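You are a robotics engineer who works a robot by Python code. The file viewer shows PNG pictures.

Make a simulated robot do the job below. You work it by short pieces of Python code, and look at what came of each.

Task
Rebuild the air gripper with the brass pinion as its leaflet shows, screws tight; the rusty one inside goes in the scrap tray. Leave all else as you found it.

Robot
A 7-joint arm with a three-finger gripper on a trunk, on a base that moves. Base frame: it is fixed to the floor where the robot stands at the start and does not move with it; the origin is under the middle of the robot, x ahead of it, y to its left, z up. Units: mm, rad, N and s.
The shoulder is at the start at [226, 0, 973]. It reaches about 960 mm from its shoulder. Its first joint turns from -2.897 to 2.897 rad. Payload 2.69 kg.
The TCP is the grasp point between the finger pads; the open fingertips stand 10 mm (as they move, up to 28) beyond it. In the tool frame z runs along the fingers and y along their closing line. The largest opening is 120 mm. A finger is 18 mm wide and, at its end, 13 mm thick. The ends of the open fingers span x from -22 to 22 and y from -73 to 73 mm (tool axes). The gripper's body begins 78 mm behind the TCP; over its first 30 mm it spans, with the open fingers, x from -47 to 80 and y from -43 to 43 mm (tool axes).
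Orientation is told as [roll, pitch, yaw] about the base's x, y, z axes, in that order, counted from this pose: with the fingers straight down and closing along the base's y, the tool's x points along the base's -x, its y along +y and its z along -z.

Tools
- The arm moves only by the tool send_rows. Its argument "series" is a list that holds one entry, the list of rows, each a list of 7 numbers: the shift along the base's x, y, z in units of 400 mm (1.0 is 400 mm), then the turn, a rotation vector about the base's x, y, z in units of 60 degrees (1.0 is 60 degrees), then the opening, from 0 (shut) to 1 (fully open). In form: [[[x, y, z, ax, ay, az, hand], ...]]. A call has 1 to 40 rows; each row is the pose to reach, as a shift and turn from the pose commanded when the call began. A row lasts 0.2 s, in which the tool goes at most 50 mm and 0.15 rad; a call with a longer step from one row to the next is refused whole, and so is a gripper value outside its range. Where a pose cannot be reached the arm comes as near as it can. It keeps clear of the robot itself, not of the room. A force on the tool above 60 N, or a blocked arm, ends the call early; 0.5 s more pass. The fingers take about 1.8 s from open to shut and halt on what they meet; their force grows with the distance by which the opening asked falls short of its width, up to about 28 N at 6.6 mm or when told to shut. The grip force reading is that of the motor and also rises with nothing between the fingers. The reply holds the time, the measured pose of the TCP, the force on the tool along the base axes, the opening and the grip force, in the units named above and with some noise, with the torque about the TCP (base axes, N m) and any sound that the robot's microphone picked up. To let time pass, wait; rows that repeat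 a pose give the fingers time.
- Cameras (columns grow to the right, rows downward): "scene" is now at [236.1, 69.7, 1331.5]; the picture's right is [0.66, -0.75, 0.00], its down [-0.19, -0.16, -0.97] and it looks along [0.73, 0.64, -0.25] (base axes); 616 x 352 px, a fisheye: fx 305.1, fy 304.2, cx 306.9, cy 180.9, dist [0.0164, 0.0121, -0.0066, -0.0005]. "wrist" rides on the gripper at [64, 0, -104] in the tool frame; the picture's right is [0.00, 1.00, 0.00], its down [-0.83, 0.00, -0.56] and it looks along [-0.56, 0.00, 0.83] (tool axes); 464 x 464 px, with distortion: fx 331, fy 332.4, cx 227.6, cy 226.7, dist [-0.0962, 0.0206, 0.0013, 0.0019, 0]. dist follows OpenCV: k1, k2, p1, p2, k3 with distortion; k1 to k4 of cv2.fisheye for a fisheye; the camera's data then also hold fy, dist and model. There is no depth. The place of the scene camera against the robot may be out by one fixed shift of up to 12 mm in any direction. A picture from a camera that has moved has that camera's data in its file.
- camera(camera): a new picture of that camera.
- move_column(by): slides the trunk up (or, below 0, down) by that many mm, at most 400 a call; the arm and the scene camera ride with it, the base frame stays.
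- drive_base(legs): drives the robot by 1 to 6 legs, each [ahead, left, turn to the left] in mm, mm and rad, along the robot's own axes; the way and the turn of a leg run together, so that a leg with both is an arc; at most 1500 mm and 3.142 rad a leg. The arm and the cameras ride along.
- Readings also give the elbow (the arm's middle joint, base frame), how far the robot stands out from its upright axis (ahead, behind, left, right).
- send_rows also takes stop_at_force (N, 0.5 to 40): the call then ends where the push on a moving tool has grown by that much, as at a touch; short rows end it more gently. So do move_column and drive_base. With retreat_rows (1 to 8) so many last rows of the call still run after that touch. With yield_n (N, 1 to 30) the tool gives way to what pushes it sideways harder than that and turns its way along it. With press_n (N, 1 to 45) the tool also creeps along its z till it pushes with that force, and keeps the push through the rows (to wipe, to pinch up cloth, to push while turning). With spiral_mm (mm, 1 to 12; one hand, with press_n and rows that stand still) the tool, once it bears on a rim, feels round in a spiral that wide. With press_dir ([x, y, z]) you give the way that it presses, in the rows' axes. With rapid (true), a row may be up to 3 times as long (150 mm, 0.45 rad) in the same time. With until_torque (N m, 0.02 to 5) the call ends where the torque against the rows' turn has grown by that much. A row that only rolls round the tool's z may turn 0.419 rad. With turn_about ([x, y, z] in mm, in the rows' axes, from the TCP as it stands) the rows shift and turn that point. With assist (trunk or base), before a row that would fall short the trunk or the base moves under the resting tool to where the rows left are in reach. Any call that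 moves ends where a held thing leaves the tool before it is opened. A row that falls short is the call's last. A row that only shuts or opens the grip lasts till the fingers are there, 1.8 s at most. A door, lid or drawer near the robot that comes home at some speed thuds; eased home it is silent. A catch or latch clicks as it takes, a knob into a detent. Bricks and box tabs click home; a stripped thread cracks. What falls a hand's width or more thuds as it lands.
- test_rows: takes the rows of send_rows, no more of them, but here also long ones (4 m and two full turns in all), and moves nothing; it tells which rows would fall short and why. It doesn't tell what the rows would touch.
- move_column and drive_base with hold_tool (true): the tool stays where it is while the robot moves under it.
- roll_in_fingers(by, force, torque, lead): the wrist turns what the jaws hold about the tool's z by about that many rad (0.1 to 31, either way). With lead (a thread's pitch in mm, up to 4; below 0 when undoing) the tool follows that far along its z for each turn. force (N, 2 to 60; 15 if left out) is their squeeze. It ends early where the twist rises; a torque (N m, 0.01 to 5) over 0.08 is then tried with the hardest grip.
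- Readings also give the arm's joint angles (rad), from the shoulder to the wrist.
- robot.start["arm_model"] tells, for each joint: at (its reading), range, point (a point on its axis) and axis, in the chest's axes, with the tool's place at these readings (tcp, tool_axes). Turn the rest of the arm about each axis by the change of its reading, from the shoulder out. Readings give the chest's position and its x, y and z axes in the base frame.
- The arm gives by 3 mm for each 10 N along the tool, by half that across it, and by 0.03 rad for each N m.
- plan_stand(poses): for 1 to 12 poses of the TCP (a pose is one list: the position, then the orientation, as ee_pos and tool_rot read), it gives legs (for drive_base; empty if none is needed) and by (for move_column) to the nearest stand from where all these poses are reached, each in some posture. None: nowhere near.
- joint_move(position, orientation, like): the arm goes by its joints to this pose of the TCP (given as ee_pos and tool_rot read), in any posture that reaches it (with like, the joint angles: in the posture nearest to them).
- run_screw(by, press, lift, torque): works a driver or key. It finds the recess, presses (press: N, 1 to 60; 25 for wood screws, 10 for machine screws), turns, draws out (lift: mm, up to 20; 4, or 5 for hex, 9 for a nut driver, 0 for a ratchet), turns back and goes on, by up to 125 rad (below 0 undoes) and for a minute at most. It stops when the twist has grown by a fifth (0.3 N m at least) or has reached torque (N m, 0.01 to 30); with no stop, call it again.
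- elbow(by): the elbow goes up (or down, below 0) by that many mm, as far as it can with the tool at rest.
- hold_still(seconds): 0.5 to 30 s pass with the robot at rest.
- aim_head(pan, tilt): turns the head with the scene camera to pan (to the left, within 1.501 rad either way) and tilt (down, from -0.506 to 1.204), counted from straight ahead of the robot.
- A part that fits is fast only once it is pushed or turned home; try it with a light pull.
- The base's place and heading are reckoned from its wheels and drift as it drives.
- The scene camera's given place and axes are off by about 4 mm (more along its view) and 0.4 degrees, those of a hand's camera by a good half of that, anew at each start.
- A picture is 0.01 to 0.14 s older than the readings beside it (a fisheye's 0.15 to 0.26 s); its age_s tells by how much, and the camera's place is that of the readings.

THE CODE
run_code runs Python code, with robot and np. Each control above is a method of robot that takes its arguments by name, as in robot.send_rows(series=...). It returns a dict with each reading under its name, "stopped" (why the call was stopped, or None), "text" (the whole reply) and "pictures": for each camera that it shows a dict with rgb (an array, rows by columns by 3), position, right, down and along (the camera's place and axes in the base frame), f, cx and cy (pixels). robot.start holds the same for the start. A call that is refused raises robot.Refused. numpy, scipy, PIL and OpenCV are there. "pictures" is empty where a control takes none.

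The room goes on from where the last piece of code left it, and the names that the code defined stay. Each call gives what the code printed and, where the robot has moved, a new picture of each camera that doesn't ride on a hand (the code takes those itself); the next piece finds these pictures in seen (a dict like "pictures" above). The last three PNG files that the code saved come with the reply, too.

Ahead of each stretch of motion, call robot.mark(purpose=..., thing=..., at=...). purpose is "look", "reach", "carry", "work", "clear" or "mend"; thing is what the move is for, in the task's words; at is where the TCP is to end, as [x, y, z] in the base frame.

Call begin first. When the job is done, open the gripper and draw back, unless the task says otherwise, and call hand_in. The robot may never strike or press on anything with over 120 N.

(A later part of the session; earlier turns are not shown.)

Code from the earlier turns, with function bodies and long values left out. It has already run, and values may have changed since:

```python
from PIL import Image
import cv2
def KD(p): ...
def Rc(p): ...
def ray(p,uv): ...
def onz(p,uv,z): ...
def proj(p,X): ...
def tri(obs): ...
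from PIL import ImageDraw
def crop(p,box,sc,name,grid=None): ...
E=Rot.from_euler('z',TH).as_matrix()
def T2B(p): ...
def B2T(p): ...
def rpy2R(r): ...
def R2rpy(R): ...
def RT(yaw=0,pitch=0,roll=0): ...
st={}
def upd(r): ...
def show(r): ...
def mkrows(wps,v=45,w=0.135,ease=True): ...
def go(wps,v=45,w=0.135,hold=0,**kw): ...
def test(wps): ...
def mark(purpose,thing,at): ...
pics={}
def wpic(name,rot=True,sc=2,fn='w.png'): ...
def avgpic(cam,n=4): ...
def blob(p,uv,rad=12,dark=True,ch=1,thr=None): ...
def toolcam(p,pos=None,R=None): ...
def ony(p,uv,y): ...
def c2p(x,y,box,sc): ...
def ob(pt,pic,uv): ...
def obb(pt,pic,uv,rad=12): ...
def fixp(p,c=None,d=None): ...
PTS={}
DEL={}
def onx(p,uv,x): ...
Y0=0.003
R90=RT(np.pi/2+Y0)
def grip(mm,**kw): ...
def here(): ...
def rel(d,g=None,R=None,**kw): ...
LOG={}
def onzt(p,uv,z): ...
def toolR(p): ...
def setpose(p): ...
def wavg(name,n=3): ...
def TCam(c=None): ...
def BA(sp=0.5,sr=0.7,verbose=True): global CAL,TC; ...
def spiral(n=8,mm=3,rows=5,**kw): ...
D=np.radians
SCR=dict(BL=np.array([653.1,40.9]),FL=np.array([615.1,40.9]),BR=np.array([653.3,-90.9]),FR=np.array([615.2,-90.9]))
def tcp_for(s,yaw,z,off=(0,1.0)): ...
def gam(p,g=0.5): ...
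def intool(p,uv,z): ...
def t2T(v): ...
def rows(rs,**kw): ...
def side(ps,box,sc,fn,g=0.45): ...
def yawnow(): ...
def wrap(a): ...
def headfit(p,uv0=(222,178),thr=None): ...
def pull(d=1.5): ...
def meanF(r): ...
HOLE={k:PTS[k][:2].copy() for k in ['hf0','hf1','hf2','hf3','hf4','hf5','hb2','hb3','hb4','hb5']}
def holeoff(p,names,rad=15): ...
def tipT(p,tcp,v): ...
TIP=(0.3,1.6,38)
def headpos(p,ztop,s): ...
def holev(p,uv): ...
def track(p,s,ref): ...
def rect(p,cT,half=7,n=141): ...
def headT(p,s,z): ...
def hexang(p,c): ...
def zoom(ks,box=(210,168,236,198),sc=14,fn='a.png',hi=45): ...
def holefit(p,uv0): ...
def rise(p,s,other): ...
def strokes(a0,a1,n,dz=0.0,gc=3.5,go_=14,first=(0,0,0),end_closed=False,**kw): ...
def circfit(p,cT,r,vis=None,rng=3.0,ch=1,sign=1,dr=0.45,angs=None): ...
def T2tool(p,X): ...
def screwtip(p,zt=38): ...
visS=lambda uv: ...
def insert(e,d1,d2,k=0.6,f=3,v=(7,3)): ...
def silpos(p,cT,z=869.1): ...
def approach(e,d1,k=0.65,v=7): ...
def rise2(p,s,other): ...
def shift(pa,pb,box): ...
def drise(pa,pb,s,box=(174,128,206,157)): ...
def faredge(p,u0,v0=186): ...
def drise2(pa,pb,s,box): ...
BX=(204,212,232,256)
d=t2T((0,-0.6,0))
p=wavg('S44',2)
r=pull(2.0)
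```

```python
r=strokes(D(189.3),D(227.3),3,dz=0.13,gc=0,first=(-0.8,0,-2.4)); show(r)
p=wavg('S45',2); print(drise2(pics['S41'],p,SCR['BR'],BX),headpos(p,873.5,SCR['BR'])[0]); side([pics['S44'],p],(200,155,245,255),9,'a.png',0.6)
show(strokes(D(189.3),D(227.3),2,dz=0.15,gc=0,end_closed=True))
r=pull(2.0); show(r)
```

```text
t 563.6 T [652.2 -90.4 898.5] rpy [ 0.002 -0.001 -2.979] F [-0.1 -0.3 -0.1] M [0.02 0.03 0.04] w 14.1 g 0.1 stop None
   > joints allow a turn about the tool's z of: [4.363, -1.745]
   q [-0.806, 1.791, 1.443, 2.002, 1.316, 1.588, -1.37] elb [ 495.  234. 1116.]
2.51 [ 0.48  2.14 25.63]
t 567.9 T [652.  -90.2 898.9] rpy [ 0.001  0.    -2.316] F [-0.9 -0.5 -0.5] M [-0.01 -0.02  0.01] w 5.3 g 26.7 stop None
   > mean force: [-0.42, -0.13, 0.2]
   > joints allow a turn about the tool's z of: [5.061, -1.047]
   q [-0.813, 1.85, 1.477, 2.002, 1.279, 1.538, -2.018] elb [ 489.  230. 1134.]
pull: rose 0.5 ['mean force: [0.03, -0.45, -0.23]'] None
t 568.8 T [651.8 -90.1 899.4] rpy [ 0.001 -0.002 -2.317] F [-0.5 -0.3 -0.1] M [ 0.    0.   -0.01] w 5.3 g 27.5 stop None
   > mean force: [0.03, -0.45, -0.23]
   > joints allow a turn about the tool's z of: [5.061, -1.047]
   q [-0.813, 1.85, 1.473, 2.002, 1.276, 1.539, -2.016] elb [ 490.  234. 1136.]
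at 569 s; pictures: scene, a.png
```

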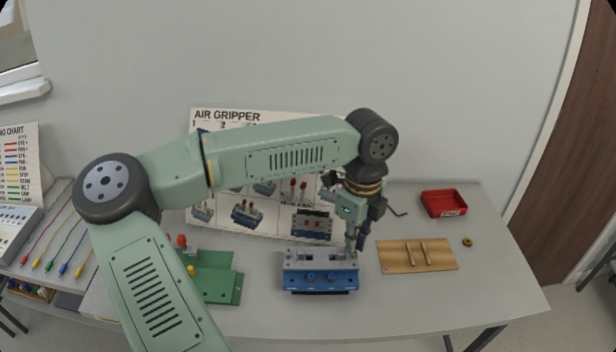

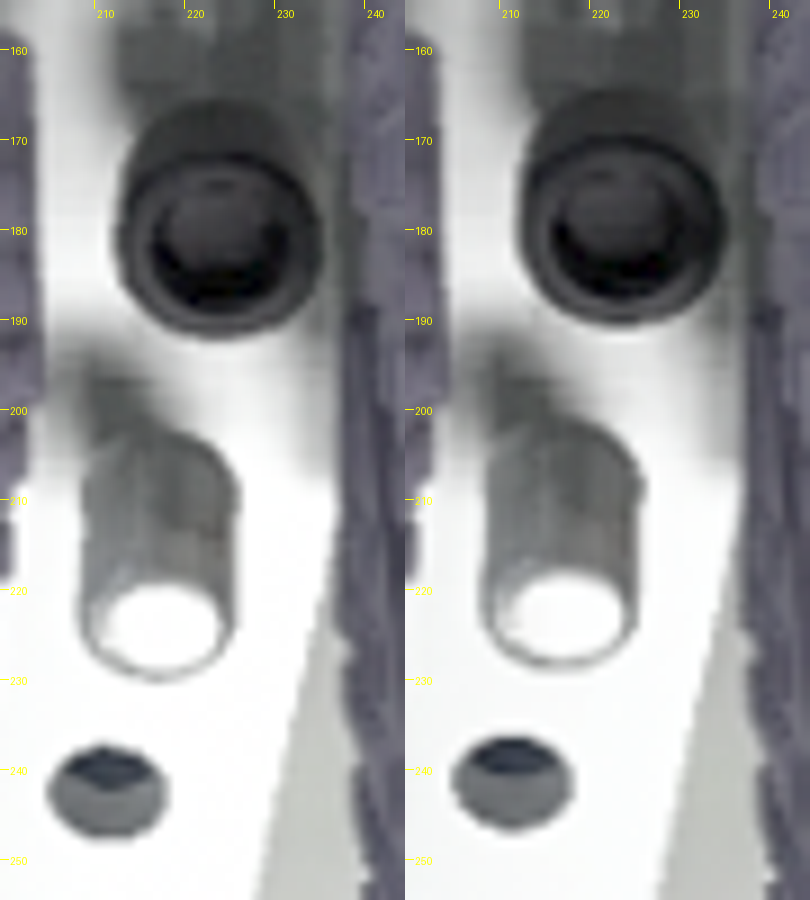

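```python
LOG['BR_free']=(here(),st['R'].copy())
yh=D(185)
tg=tcp_for(HOLE['hf5'],yh,864,off=(0.3,1.7))
mark('carry','back right screw',tcp_for(HOLE['hf5'],yh,843,off=(0,1.7)))
r=rel((0,0,10),v=5,stop_at_force=6); assert r['stopped'] is None
h=here()
go([(h+[-10,10,24],None,0),((590,120,935),RT(D(200)),0),(tg+[0,-25,32],RT(yh),0),(tg+[0,0,12],RT(yh),0),(tg,RT(yh),0)],v=[25,48,48,30,12])
p=wavg('H12',3); crop(gam(p,0.6),(205,135,240,200),12,'a.png',5)
c,sc=circfit(p,PTS['hf5'],3.25,visS); print(c,sc,T2tool(p,c))
```

```text
t 570.1 T [651.9 -90.4 911.3] rpy [ 0.001 -0.002 -2.317] F [-0.   0.5  0.1] M [-0.01  0.    0.03] w 5.3 g 26.6 stop None
   > joints allow a turn about the tool's z of: [5.061, -1.047]
   q [-0.815, 1.864, 1.454, 1.995, 1.257, 1.553, -2.012] elb [ 485.  230. 1143.]
t 573.8 T [568.3 375.4 863.7] rpy [-0.004 -0.003 -3.049] F [-0.3 -1.  -0.4] M [ 0.03 -0.02 -0.02] w 5.3 g 27.2 stop None
   > joints allow a turn about the tool's z of: [3.142, -2.793]
   q [-1.71, 1.649, 1.471, 1.778, 1.477, 1.655, -0.161] elb [ 211.  364. 1067.]
[567.54 374.72 811.99] 0.19444444444444445 [-0.47  0.64 51.88]
at 574 s; pictures: scene, a.png
```

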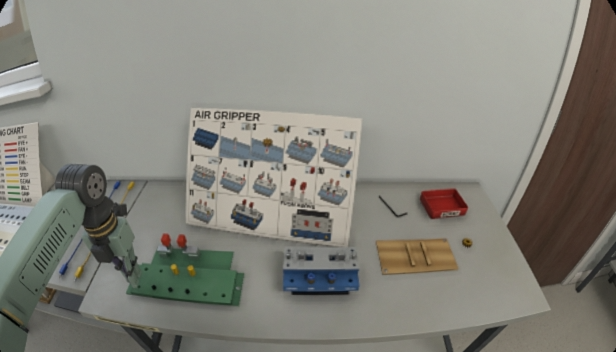

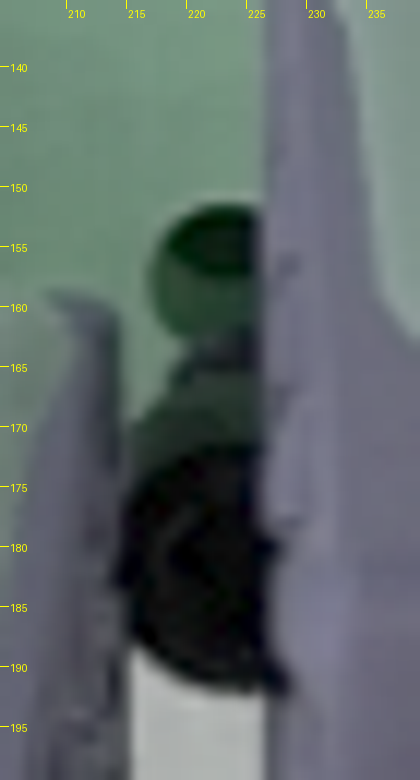

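```python
insert(T2tool(p,c)-TIP,10,12.5,k=0.55)
```

```text
t 576.3 T [568.3 376.4 842.7] rpy [-0.003  0.    -3.048] F [0.4 0.2 0.4] M [ 0.02  0.03 -0.01] w 5.3 g 27.0 stop stopped in row 9: the force on the tool changed by as much as was asked; the commanded pose now lies on the row's line, as far along as the tool got
   > joints allow a turn about the tool's z of: [3.142, -2.793]
   > stopped in row 9: the force on the tool changed by as much as was asked; the commanded pose now lies on the row's line, as far along as the tool got
   q [-1.714, 1.625, 1.504, 1.784, 1.508, 1.627, -0.161] elb [ 210.  366. 1056.]
at 576 s; pictures: scene
```

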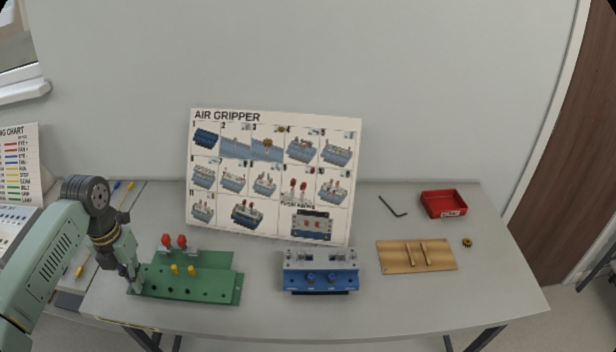

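```python
LOG['hf5_park']=(here(),st['R'].copy())
mark('clear','back right screw',here()+[0,0,25])
grip(18)
h=here(); R270=RT(D(270)+Y0)
UC=np.array([634.2,-25.05])
mark('reach','cover',(634.2,-25,888))
wp=[(h+[0,0,14],None,None),((574,320,910),RT(D(200)),30),((615,110,955),RT(D(250)),60),((634.2,-25,960),R270,72)]
test(wp+[((634.2,-25,888),R270,72),((634.2,-25,930),R270,72),((680,-250,900),R270,72),((680,-250,845),R270,72)])
go(wp,v=[14,45,48,40])
p=wavg('C1',3); crop(p,(0,0,464,464),2.5,'a.png',20)
```

```text
t 576.8 T [568.2 376.4 842.7] rpy [-0.003  0.    -3.048] F [1.  0.4 0.2] M [-0.04  0.    0.  ] w 17.8 g 0.1 stop None
   > mean force: [-0.08, 0.4, 0.07]
   > joints allow a turn about the tool's z of: [3.142, -2.793]
   q [-1.714, 1.625, 1.504, 1.784, 1.508, 1.627, -0.161] elb [ 210.  366. 1056.]
every row is in reach
t 580.3 T [633.3 -25.5 960.8] rpy [ 0.003  0.006 -1.572] F [-0.7  0.2 -0.6] M [-0.01 -0.04 -0.03] w 71.5 g 0.1 stop None
   > joints allow a turn about the tool's z of: [5.76, -0.349]
   q [-1.021, 1.951, 1.356, 2.033, 1.14, 1.587, -2.621] elb [ 425.  272. 1174.]
at 580 s; pictures: scene, a.png
```

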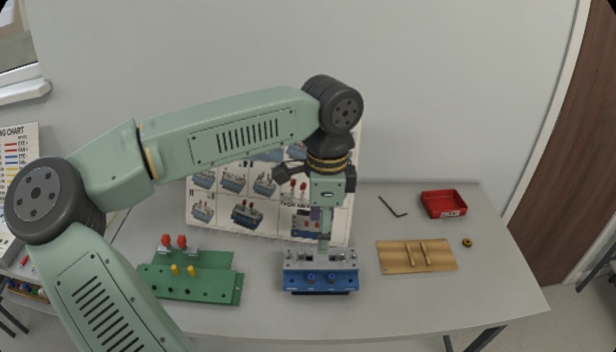

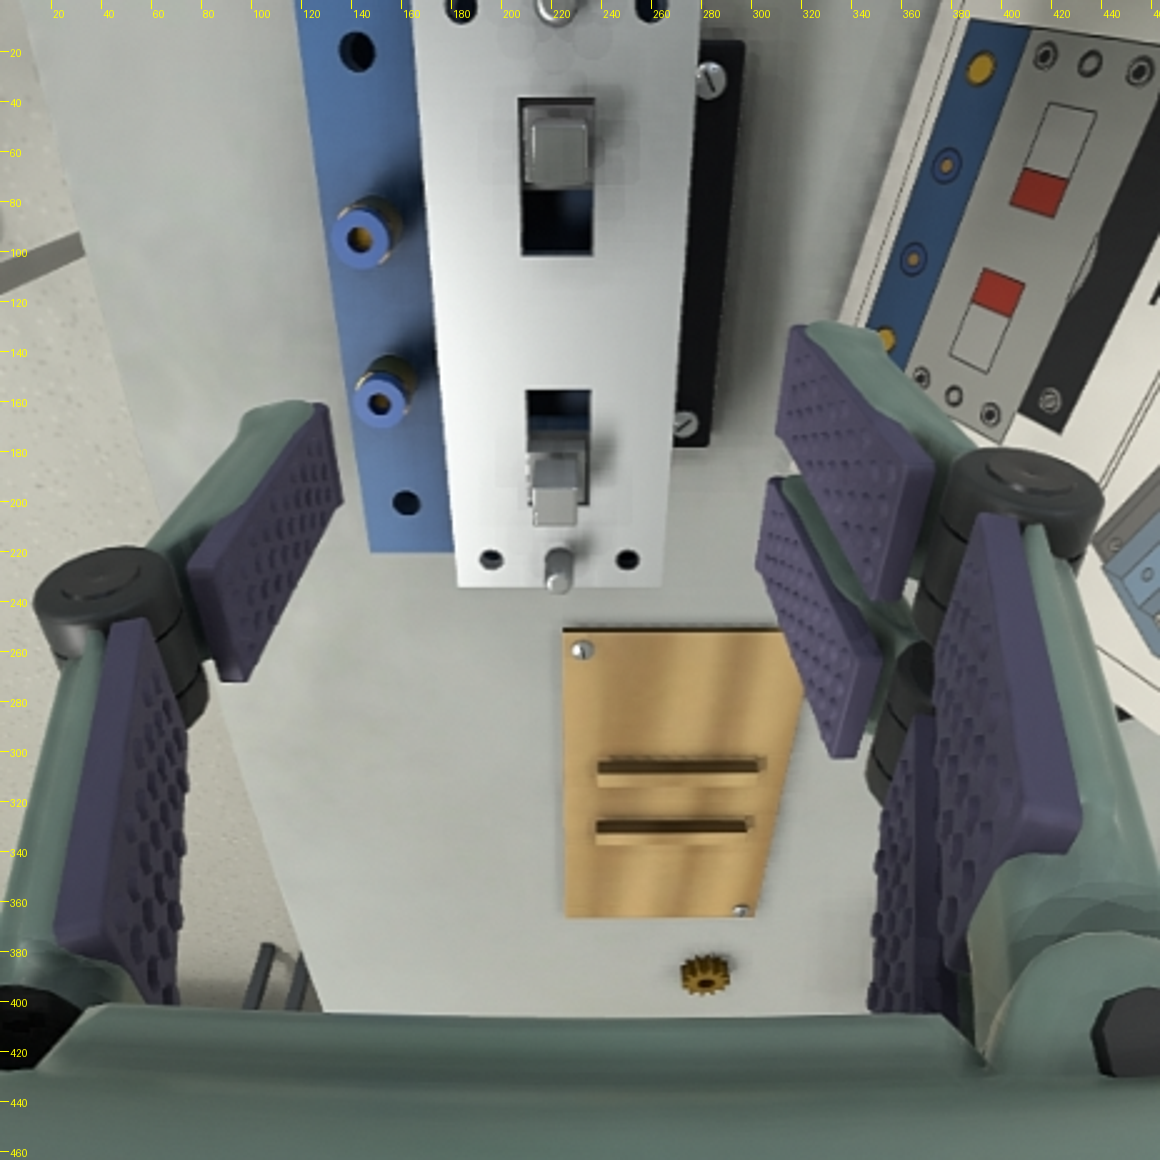

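```python
crop(p,(215,245,335,405),6,'a.png',10); crop(pics['W1'],(20,135,165,230),7,'b.png',10); crop(p,(160,0,290,245),4,'c.png',10)
```

```text
at 580 s; pictures: a.png, b.png, c.png
```

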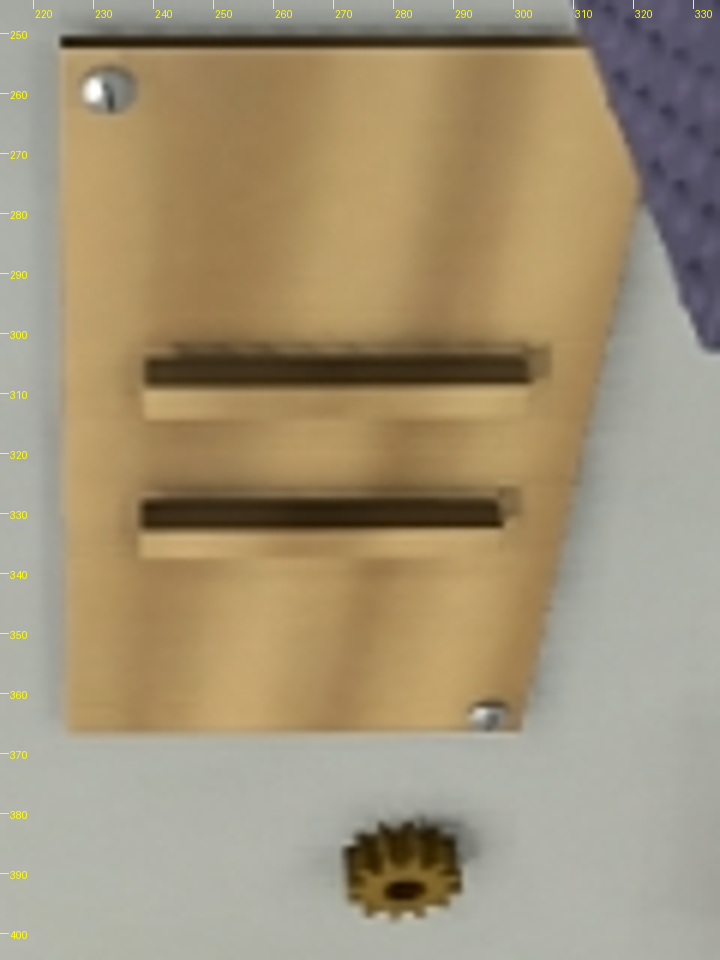

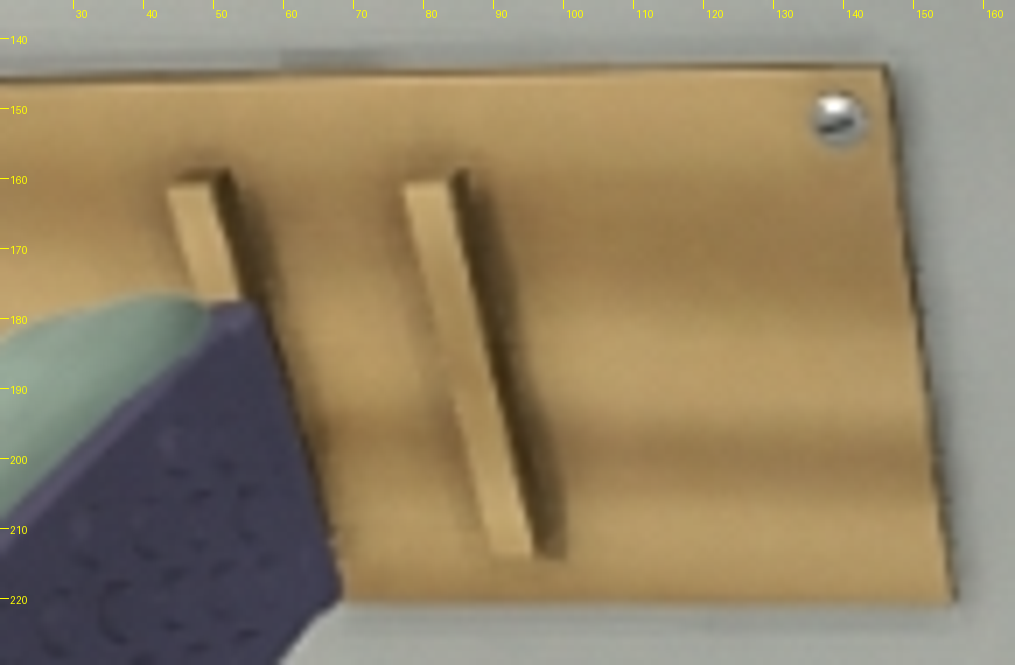

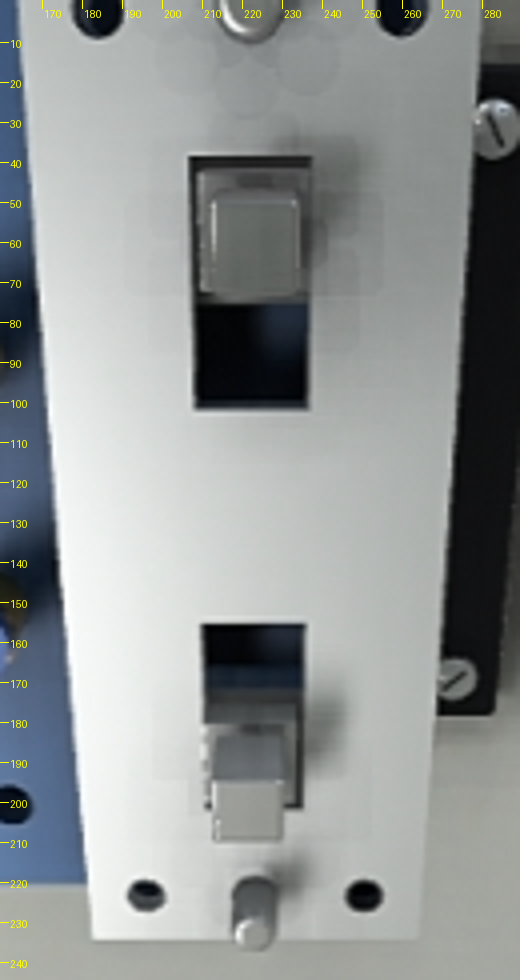

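```python
ba=((215,245),6); bb=((20,135),7); bc=((160,0),4)
for n,a,b in [('r1F',(144,386),(448,181)),('r1B',(531,384),(533,555)),('r1F2',(144,420),(404,182)),('r2F',(140,530),(211,183)),('r2F2',(139,559),(167,185)),('wF',(60,48),(884,68))]:
    ob(n,'C1',c2p(*a,*ba)); ob(n,'W1',c2p(*b,*bb))
for n,xy in dict(covFR=(92,940),covBR=(419,940),dowR=(254,935),slotL=(194,410)).items(): ob(n,'C1',c2p(*xy,*bc))
ob('fit1','C1',(143.8,94.3)); ob('fit2','C1',(151.3,160))
BA(verbose=False); print(DEL['C1'],pics['C1']['d']@E)
for n in ['r1F','r1B','r1F2','r2F','r2F2','wF','covFR','covBR','covFL','covBL']: print(n,PTS[n])
q=fixp(p,None,DEL['C1'])
for n,xy,z in [('slotL_out',(189,156),864.7),('slotL_outB',(313,156),864.7),('slotL_in',(194,410),864.7),('slotR_in',(201,623),864.7),('slotR_out',(303,809),864.7),('postL',(256,246),882),('postR',(248,815),882),('postR_c1',(212,842),882),('postR_c2',(284,842),882),('hFR',(146,895),864.7),('hBR',(364,895),864.7)]: print(n,B2T(onz(q,c2p(*xy,*bc),z)))
print('silholes',B2T(onz(q,(142,19.5),848.3)),B2T(onz(q,(161.7,200),848.3)))
print('pinion',B2T(onz(q,c2p(404,889,*ba),811)))
print(T2tool(p,(634.2,-25.05,864.7))-p['Rt'].T@DEL['C1'][:3])
```

```text
CAL [ 2.61  0.17  7.35  0.15 -2.43  1.13] [ 59.79   2.64 -97.99]
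[-0.16 -0.28 -0.75  0.25  0.32 -0.22] [ 2.48  0.7  -0.36]
r1F [ 649.51 -236.15  809.92]
r1B [ 719.87 -237.05  809.04]
r1F2 [ 649.32 -242.95  811.53]
r2F [ 649.48 -276.09  809.85]
r2F2 [ 649.28 -282.96  811.18]
wF [ 634.46 -165.26  802.19]
covFR [ 605.39 -100.24  864.92]
covBR [ 663.28 -100.33  865.19]
covFL [605.    49.96 864.7 ]
covBL [663.18  50.06 864.82]
slotL_out [626.09  23.41 864.7 ]
slotL_outB [642.28  23.38 864.7 ]
slotL_in [625.97  -9.35 864.7 ]
slotR_in [626.21 -41.38 864.7 ]
slotR_out [642.41 -74.05 864.7 ]
postL [635.    14.27 882.  ]
postR [633.53 -65.44 882.  ]
postR_c1 [627.93 -70.21 882.  ]
postR_c2 [639.05 -70.2  882.  ]
hFR [615.32 -91.1  864.7 ]
hBR [653.27 -91.06 864.7 ]
silholes [589.34  32.78 848.3 ] [589.54 -81.71 848.3 ]
pinion [ 713.02 -403.78  811.  ]
[-0.08 -0.32 95.17]
at 580 s; pictures: none, as the robot has not moved
```

```python
h=here()
go([(h+[0,0,-58],R270,67)],v=30)
p=wavg('C2',2)
def coverpos(p):
    """the cover's middle in tool axes, from its right screw holes"""
    cs=[circfit(p,(x,-91.0,864.7),3.3,ch=None,rng=3)[0] for x in (615.25,653.3)]
    return T2tool(p,np.mean(cs,0)+[0,66,0]),cs
print(coverpos(p)); crop(p,(60,60,400,330),3,'a.png',20)
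```

```text
t 581.4 T [633.2 -25.  901.4] rpy [-0.001 -0.004 -1.572] F [ 1.   0.1 -0.2] M [-0.01  0.    0.  ] w 67.0 g 0.1 stop None
   > joints allow a turn about the tool's z of: [5.76, -0.349]
   q [-1.019, 1.894, 1.468, 2.1, 1.239, 1.494, -2.648] elb [ 433.  277. 1152.]
(array([-0.8 ,  1.35, 37.7 ]), [array([615.41, -91.8 , 864.7 ]), array([653.54, -92.04, 864.7 ])])
at 581 s; pictures: scene, a.png
```

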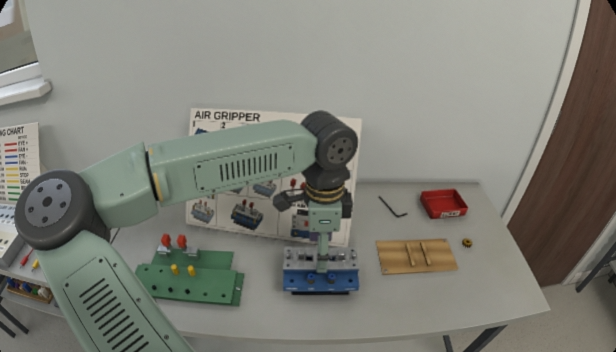

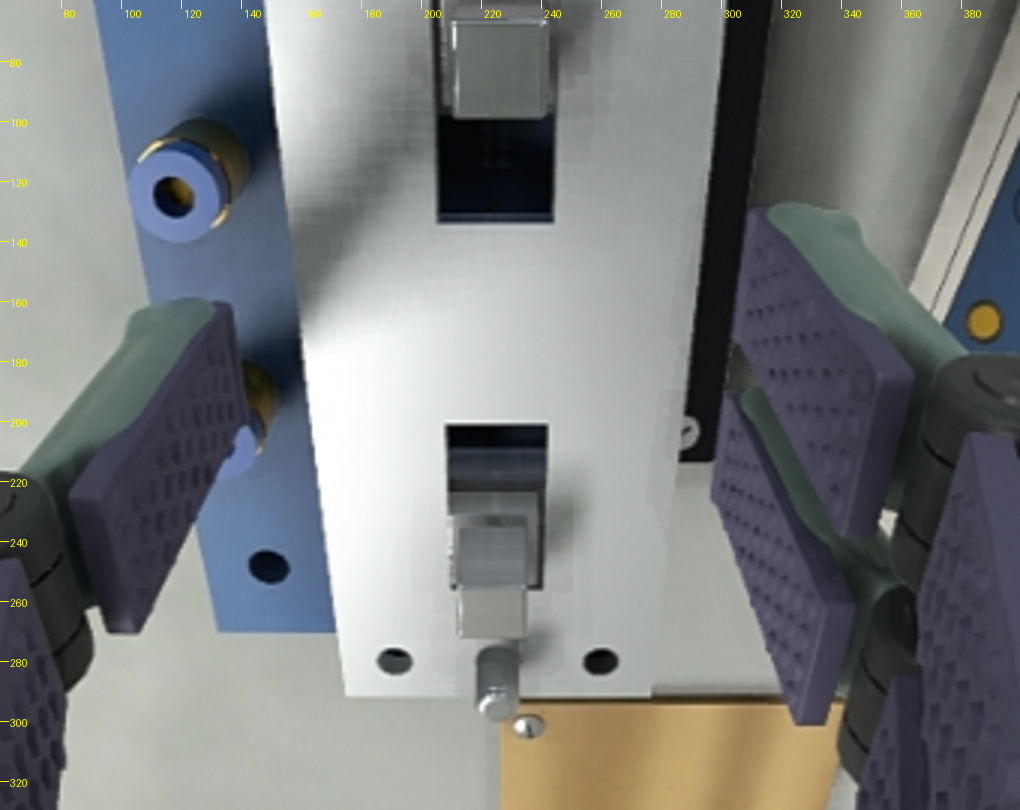

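```python
r=insert((0,1.35),7,6.6,k=0.6,f=3,v=(5,3)); assert r['stopped'] is None
show(rows([(0,0,0,0,53.0)]*3)); LOG['cover_grasp']=(here(),st['R'].copy())
p=wavg('C3',2); print(coverpos(p))
mark('work','cover',here()+[0,0,25])
show(rows([(0,0,z,0,53.0) for z in (1.5,3,4.5,6,6,6)],stop_at_force=12))
p=wavg('C4',2); side([pics['C3'],p],(110,60,340,330),3,'a.png',0.9)
```

```text
t 583.1 T [633.3 -26.7 888.9] rpy [-0.001 -0.004 -1.572] F [-0.5 -0.4 -0.2] M [-0.01 -0.02 -0.04] w 67.0 g 0.0 stop None
   > joints allow a turn about the tool's z of: [5.585, -0.349]
   q [-1.009, 1.88, 1.499, 2.103, 1.267, 1.471, -2.653] elb [ 436.  277. 1146.]
t 584.3 T [633.2 -26.7 888.9] rpy [-0.002 -0.004 -1.572] F [-0.6  0.6  0.4] M [-0.02 -0.04 -0.03] w 57.9 g 16.4 stop None
   > mean force: [-0.33, -0.08, 0.1]
   > joints allow a turn about the tool's z of: [5.585, -0.349]
   q [-1.009, 1.88, 1.499, 2.103, 1.265, 1.473, -2.653] elb [ 436.  277. 1146.]
(array([-0.34, -0.48, 24.37]), [array([614.37, -92.68, 864.7 ]), array([652.58, -92.52, 864.7 ])])
t 585.7 T [633.7 -25.  893.9] rpy [-0.002 -0.004 -1.572] F [-0.3 -0.1 -0.7] M [0.02 0.03 0.  ] w 57.9 g 16.3 stop None
   > mean force: [-0.01, 0.18, -0.26]
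   > joints allow a turn about the tool's z of: [5.585, -0.349]
   q [-1.012, 1.885, 1.489, 2.1, 1.255, 1.48, -2.649] elb [ 438.  277. 1150.]
at 586 s; pictures: scene, a.png
```

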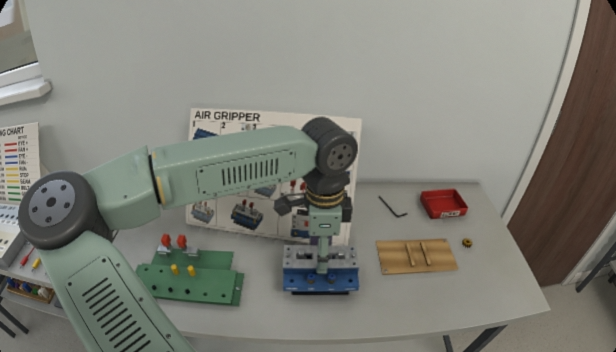

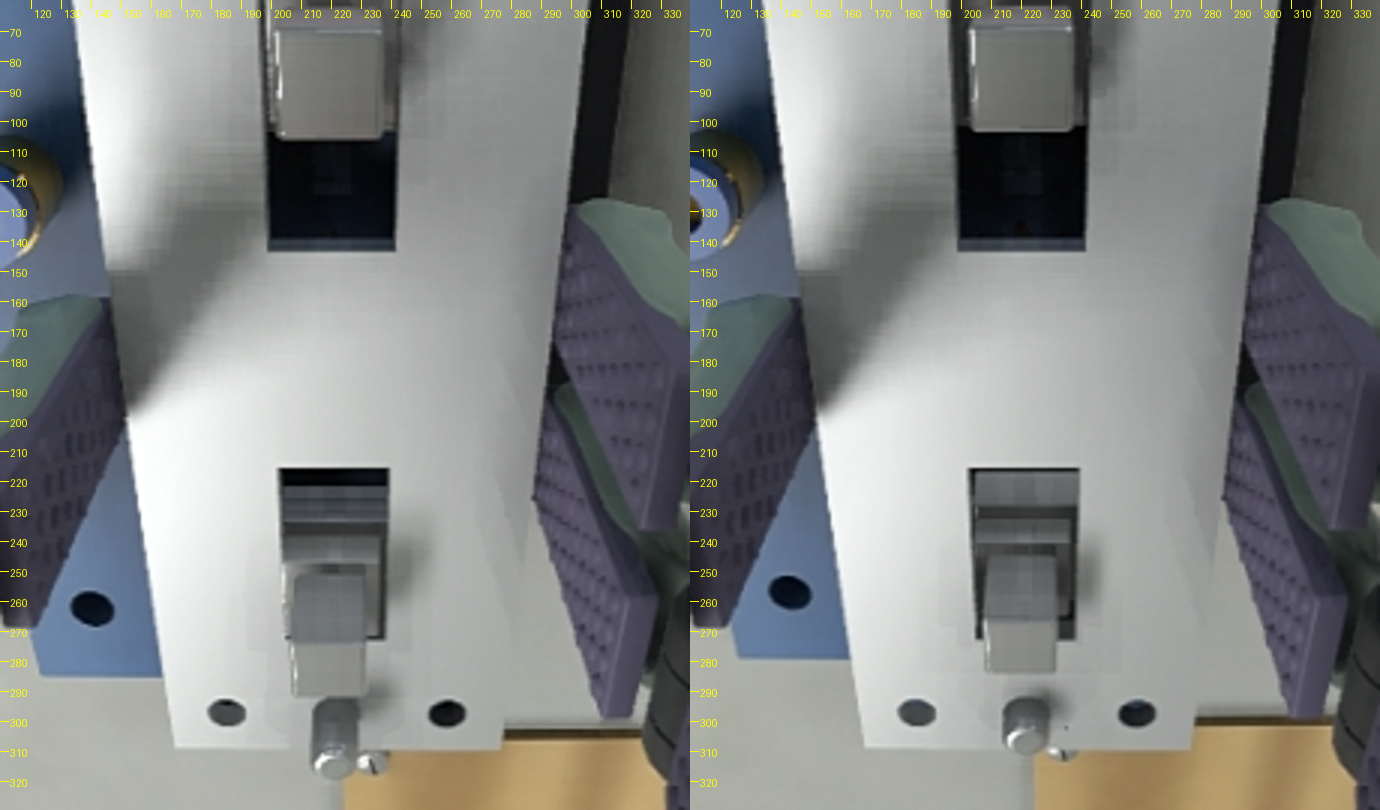

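```python
r=rel((0,0,22),v=4,stop_at_force=5); assert r['stopped'] is None
p=wavg('C5',2)
mark('carry','cover',(692,-260,839))
h=here()
go([(h+[0,0,14],None,None),((645,-100,935),R270,None),((685,-235,895),R270,None),((692,-260,860),R270,None)],v=[14,30,35,20])
p=wavg('C6',2); side([pics['C5'],p],(60,0,400,400),2,'a.png',0.9)
```

```text
t 587.8 T [634.5 -24.9 915.9] rpy [-0.002 -0.004 -1.572] F [-0.1 -0.1 -0.6] M [ 0.03 -0.01  0.01] w 57.9 g 16.2 stop None
   > joints allow a turn about the tool's z of: [5.76, -0.349]
   q [-1.019, 1.913, 1.443, 2.08, 1.21, 1.51, -2.635] elb [ 431.  274. 1159.]
t 590.9 T [ 692.2 -259.6  861.1] rpy [ 0.005  0.    -1.564] F [-0.  -0.4 -1.1] M [ 0.   -0.02 -0.01] w 57.9 g 16.3 stop None
   > joints allow a turn about the tool's z of: [5.934, -0.175]
   q [-0.309, 1.866, 1.686, 1.662, 1.288, 1.433, -2.889] elb [ 567.   78. 1135.]
at 591 s; pictures: scene, a.png
```

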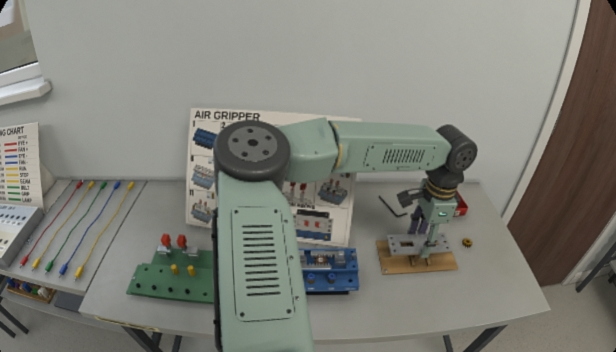

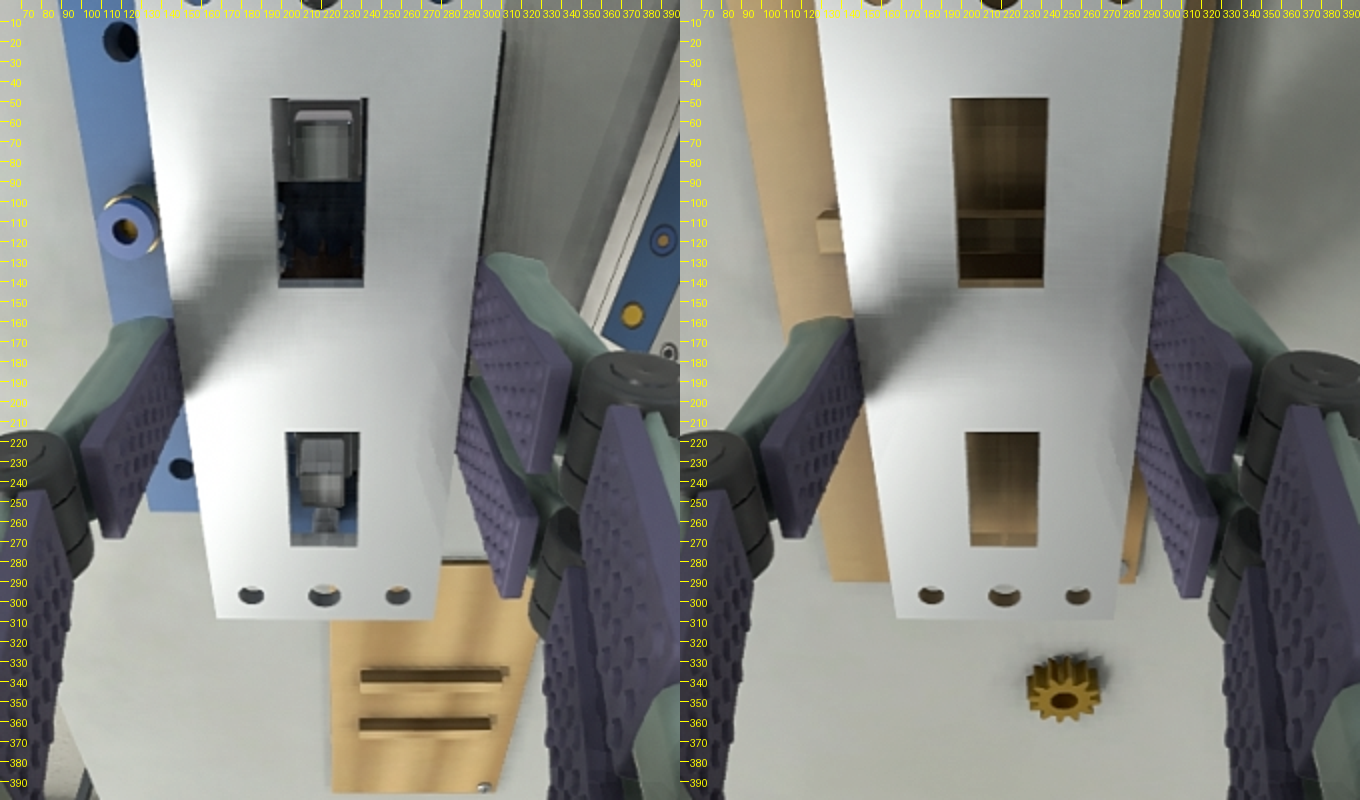

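```python
r=insert((0,0),15,11,f=3,v=(8,3)); LOG['cover_park']=(here(),st['R'].copy())
assert 836<here()[2]<842
mark('clear','cover',here()+[0,0,40])
grip(70)
rel((0,0,35),v=20)
p=wavg('C7',3); crop(p,(0,0,464,464),2.5,'a.png',20)
```

```text
t 592.9 T [ 691.5 -259.9  838.7] rpy [ 0.003 -0.002 -1.564] F [-0.1 -0.2  0.9] M [-0.05  0.03 -0.02] w 57.9 g 17.0 stop stopped in row 7: the force on the tool changed by as much as was asked; the commanded pose now lies on the row's line, as far along as the tool got
   > joints allow a turn about the tool's z of: [5.934, -0.175]
   > stopped in row 7: the force on the tool changed by as much as was asked; the commanded pose now lies on the row's line, as far along as the tool got
   q [-0.302, 1.84, 1.717, 1.669, 1.316, 1.401, -2.897] elb [ 570.   76. 1123.]
t 593.5 T [ 692.  -260.   838.6] rpy [ 0.003 -0.002 -1.564] F [0.4 0.4 0.1] M [-0.02 -0.02 -0.01] w 69.5 g 0.0 stop None
   > mean force: [0.13, -0.29, 0.13]
   > joints allow a turn about the tool's z of: [5.934, -0.175]
   q [-0.302, 1.838, 1.719, 1.667, 1.316, 1.401, -2.896] elb [ 570.   76. 1128.]
t 594.7 T [ 691.5 -258.9  873.8] rpy [ 0.005 -0.002 -1.564] F [-0.4  0.1  0.3] M [ 0.01 -0.   -0.02] w 69.5 g 0.0 stop None
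   > joints allow a turn about the tool's z of: [5.934, -0.175]
   q [-0.312, 1.885, 1.672, 1.655, 1.267, 1.447, -2.882] elb [ 562.   76. 1142.]
at 595 s; pictures: scene, a.png
```

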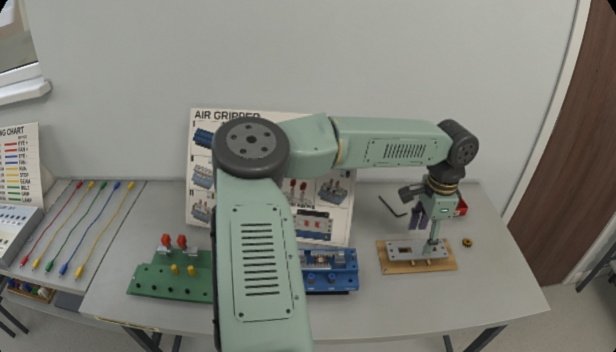

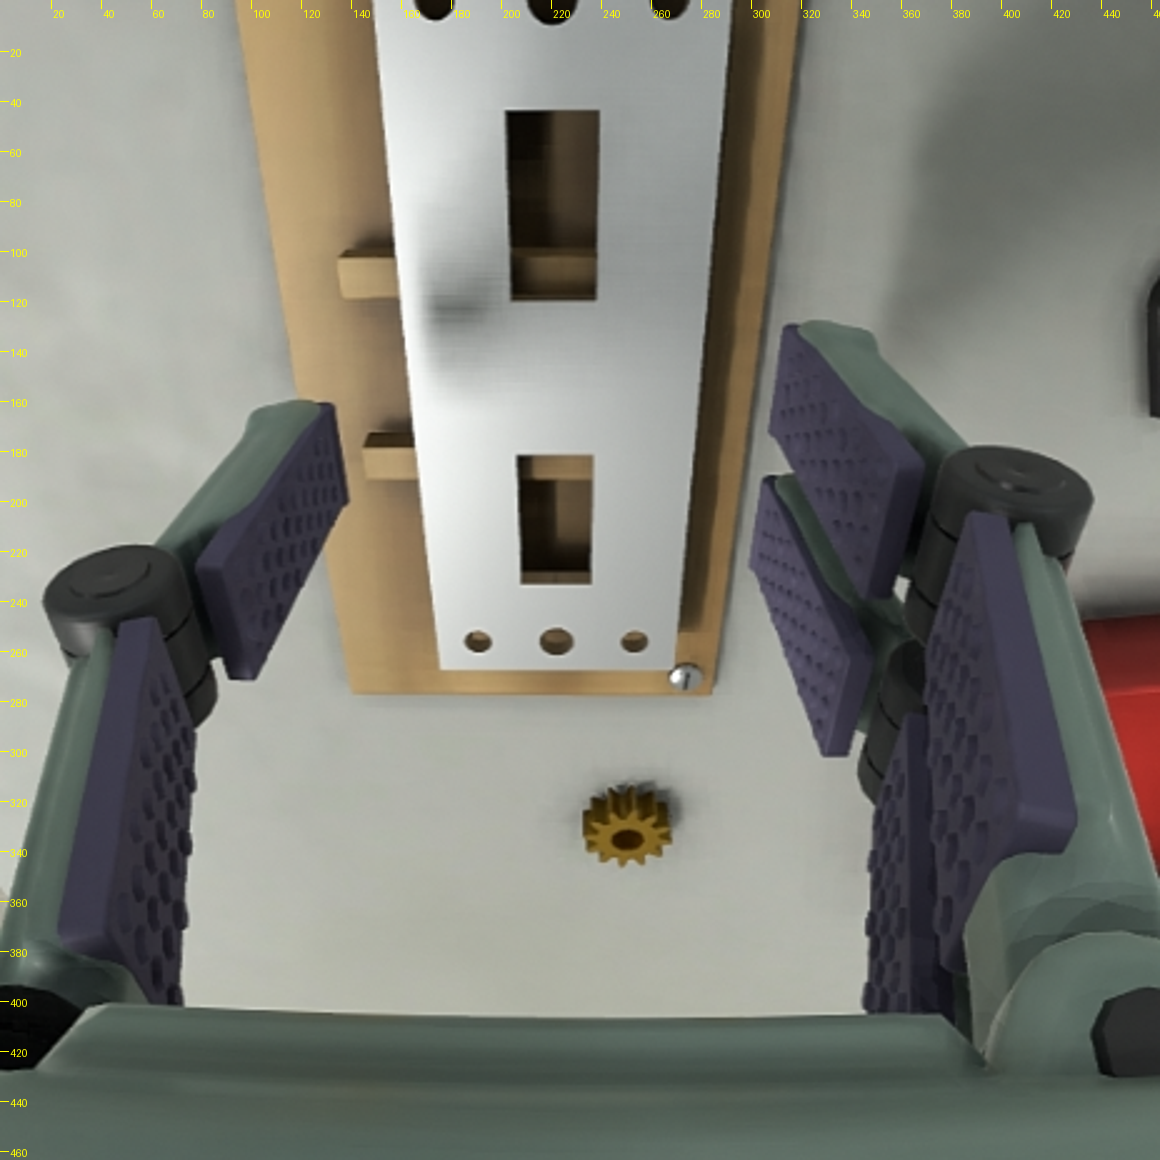

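```python
mark('reach','rusty pinion',(634,-25,935))
h=here()
go([(h+[-5,15,25],None,None),((645,-130,940),RT(D(225)),55),((634.2,-25,935),RT(D(180)+Y0),45)],v=[25,40,35])
p=wavg('P1',4); crop(gam(p,0.8),(40,40,420,260),3.6,'a.png',20)
```

```text
t 598.2 T [635.5 -27.5 935.1] rpy [-0.001  0.002  3.139] F [-0.4  0.1 -1. ] M [-0.03  0.07  0.  ] w 44.9 g 0.0 stop None
   > joints allow a turn about the tool's z of: [4.189, -1.92]
   q [-0.979, 1.761, 1.312, 2.063, 1.285, 1.705, -1.121] elb [ 449.  280. 1114.]
at 598 s; pictures: scene, a.png
```

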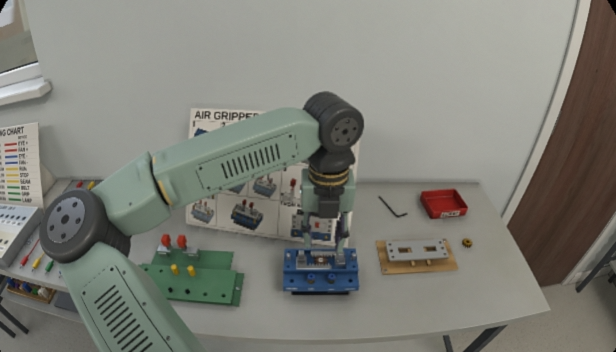

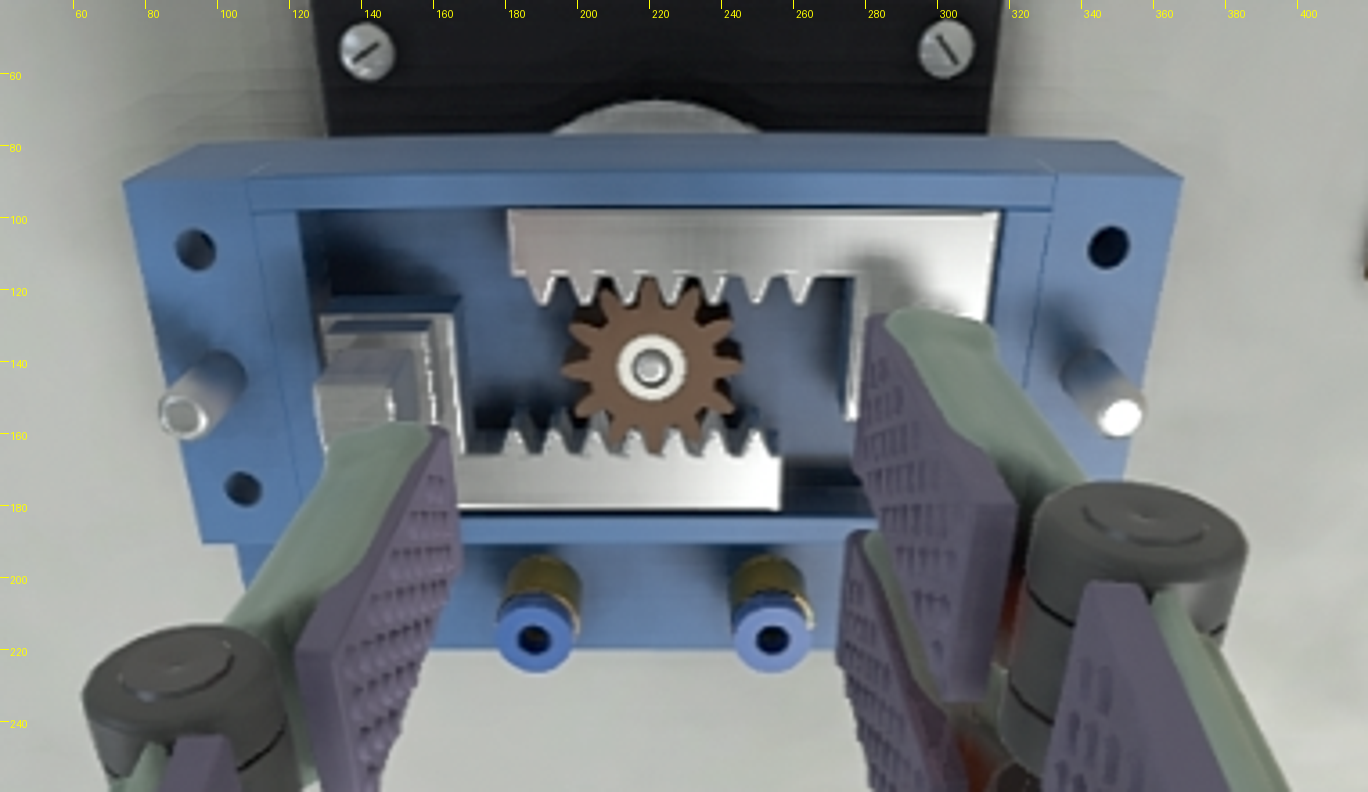

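```python
ims=[]
def ortho(p,cT,hx,hy,sc=8,fn='a.png',g=0.8,d=None):
    """top view (back up, left to the left) of the level cT[2], with a mm grid on the edges"""
    xs=cT[0]-(np.arange(int(2*hx*sc))+.5)/sc+hx; ys=cT[1]-(np.arange(int(2*hy*sc))+.5)/sc+hy
    Xg,Yg=np.meshgrid(xs,ys,indexing='ij'); P=np.c_[Xg.ravel(),Yg.ravel(),np.full(Xg.size,cT[2])]
    uv=proj(fixp(p,None,d),T2B(P)).astype(np.float32)
    im=Image.fromarray(cv2.remap(gam(p,g)['rgb'],uv[:,0].reshape(Xg.shape),uv[:,1].reshape(Xg.shape),cv2.INTER_CUBIC))
    dr=ImageDraw.Draw(im)
    for x in range(int(np.ceil((cT[0]-hx)/5)*5),int(cT[0]+hx),5):
        v=(cT[0]+hx-x)*sc; dr.line([(0,v),(10,v)],fill=(255,255,0)); dr.text((12,v-5),str(x),fill=(255,255,0))
    for y in range(int(np.ceil((cT[1]-hy)/5)*5),int(cT[1]+hy),5):
        u=(cT[1]+hy-y)*sc; dr.line([(u,0),(u,10)],fill=(255,255,0)); dr.text((u-8,12),str(y),fill=(255,255,0))
    if fn: im.save(fn)
    return im
p=pics['P1']
for n,s_ in SCR.items():
    if n!='FR': print(n,circfit(p,(s_[0],s_[1],860.7),3.1,ch=2))
print('axle',circfit(p,(634.2,-25.05,860),5.2,ch=2,sign=-1))
ortho(p,(634.2,-25,860.3),35,80,9)
```

```text
BL (array([653.18,  39.7 , 860.7 ]), np.float64(0.49064042151192194))
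FL (array([615.26,  39.62, 860.7 ]), np.float64(0.4988794370378484))
BR (array([653.14, -92.1 , 860.7 ]), np.float64(0.5))
axle (array([634.28, -26.33, 860.  ]), np.float64(0.5))
at 598 s; pictures: a.png
```

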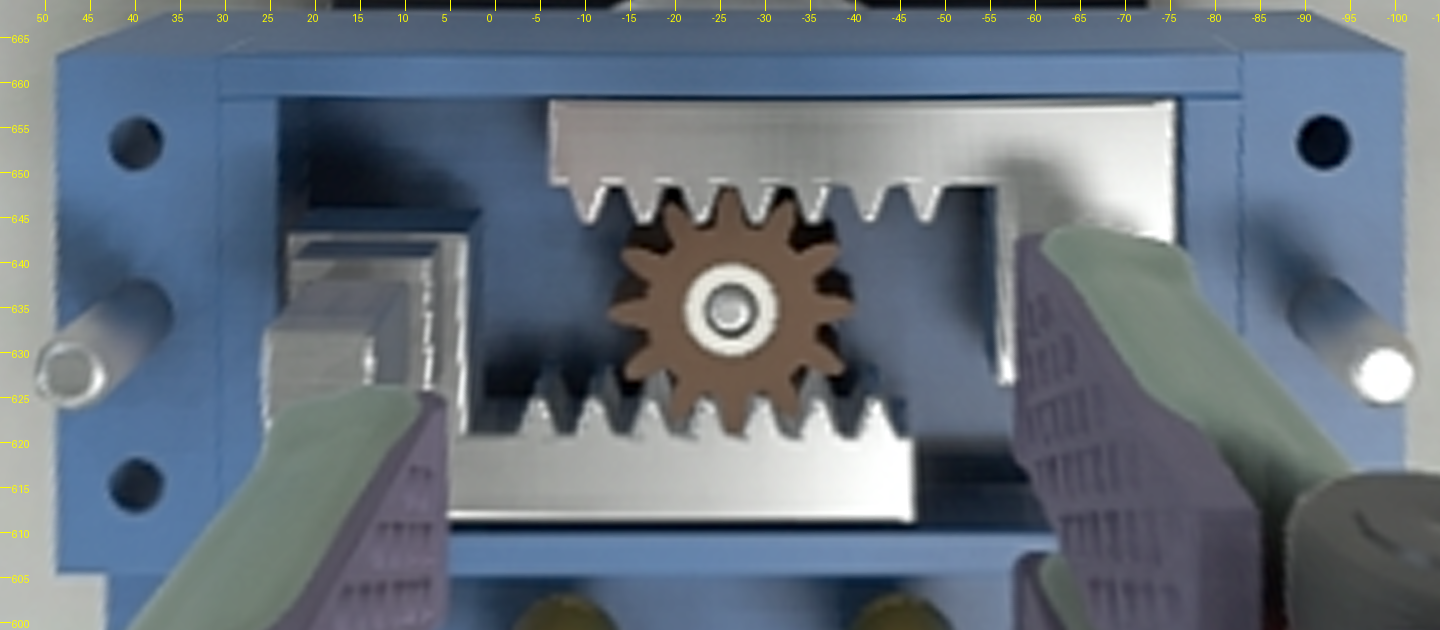

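```python
mark('reach','left rack',(634.5,7.8,898))
go([((634.5,3,932),RT(D(110)),25),((634.5,7.8,920),R90,22)],v=[25,12])
p=wavg('R1',3); crop(gam(p,0.8),(110,0,340,260),4,'a.png',20)
ortho(p,(634.2,14,882),15,15,20,'b.png')
def refoff(p,refs):
    offs=[]
    for c,r,ch,sg in refs:
        f,sc=circfit(p,c,r,ch=ch,sign=sg); offs.append(np.array(c)-f); print('ref',c,np.array(c)-f,round(sc,2))
    return np.mean(offs,0)
AX=((634.2,-25.05,860),5.2,2,-1)
o=refoff(p,[AX])
```

```text
t 601.7 T [634.3   9.  918.8] rpy [-0.004 -0.004  1.579] F [-0.4  0.8  0. ] M [ 0.02 -0.02 -0.02] w 22.3 g 0.1 stop None
   > joints allow a turn about the tool's z of: [2.443, -3.665]
   q [-1.059, 1.7, 1.319, 2.084, 1.337, 1.724, 0.51] elb [ 429.  300. 1089.]
ref (634.2, -25.05, 860) [ 0.   -0.32  0.  ] 0.5
at 602 s; pictures: scene, a.png, b.png
```

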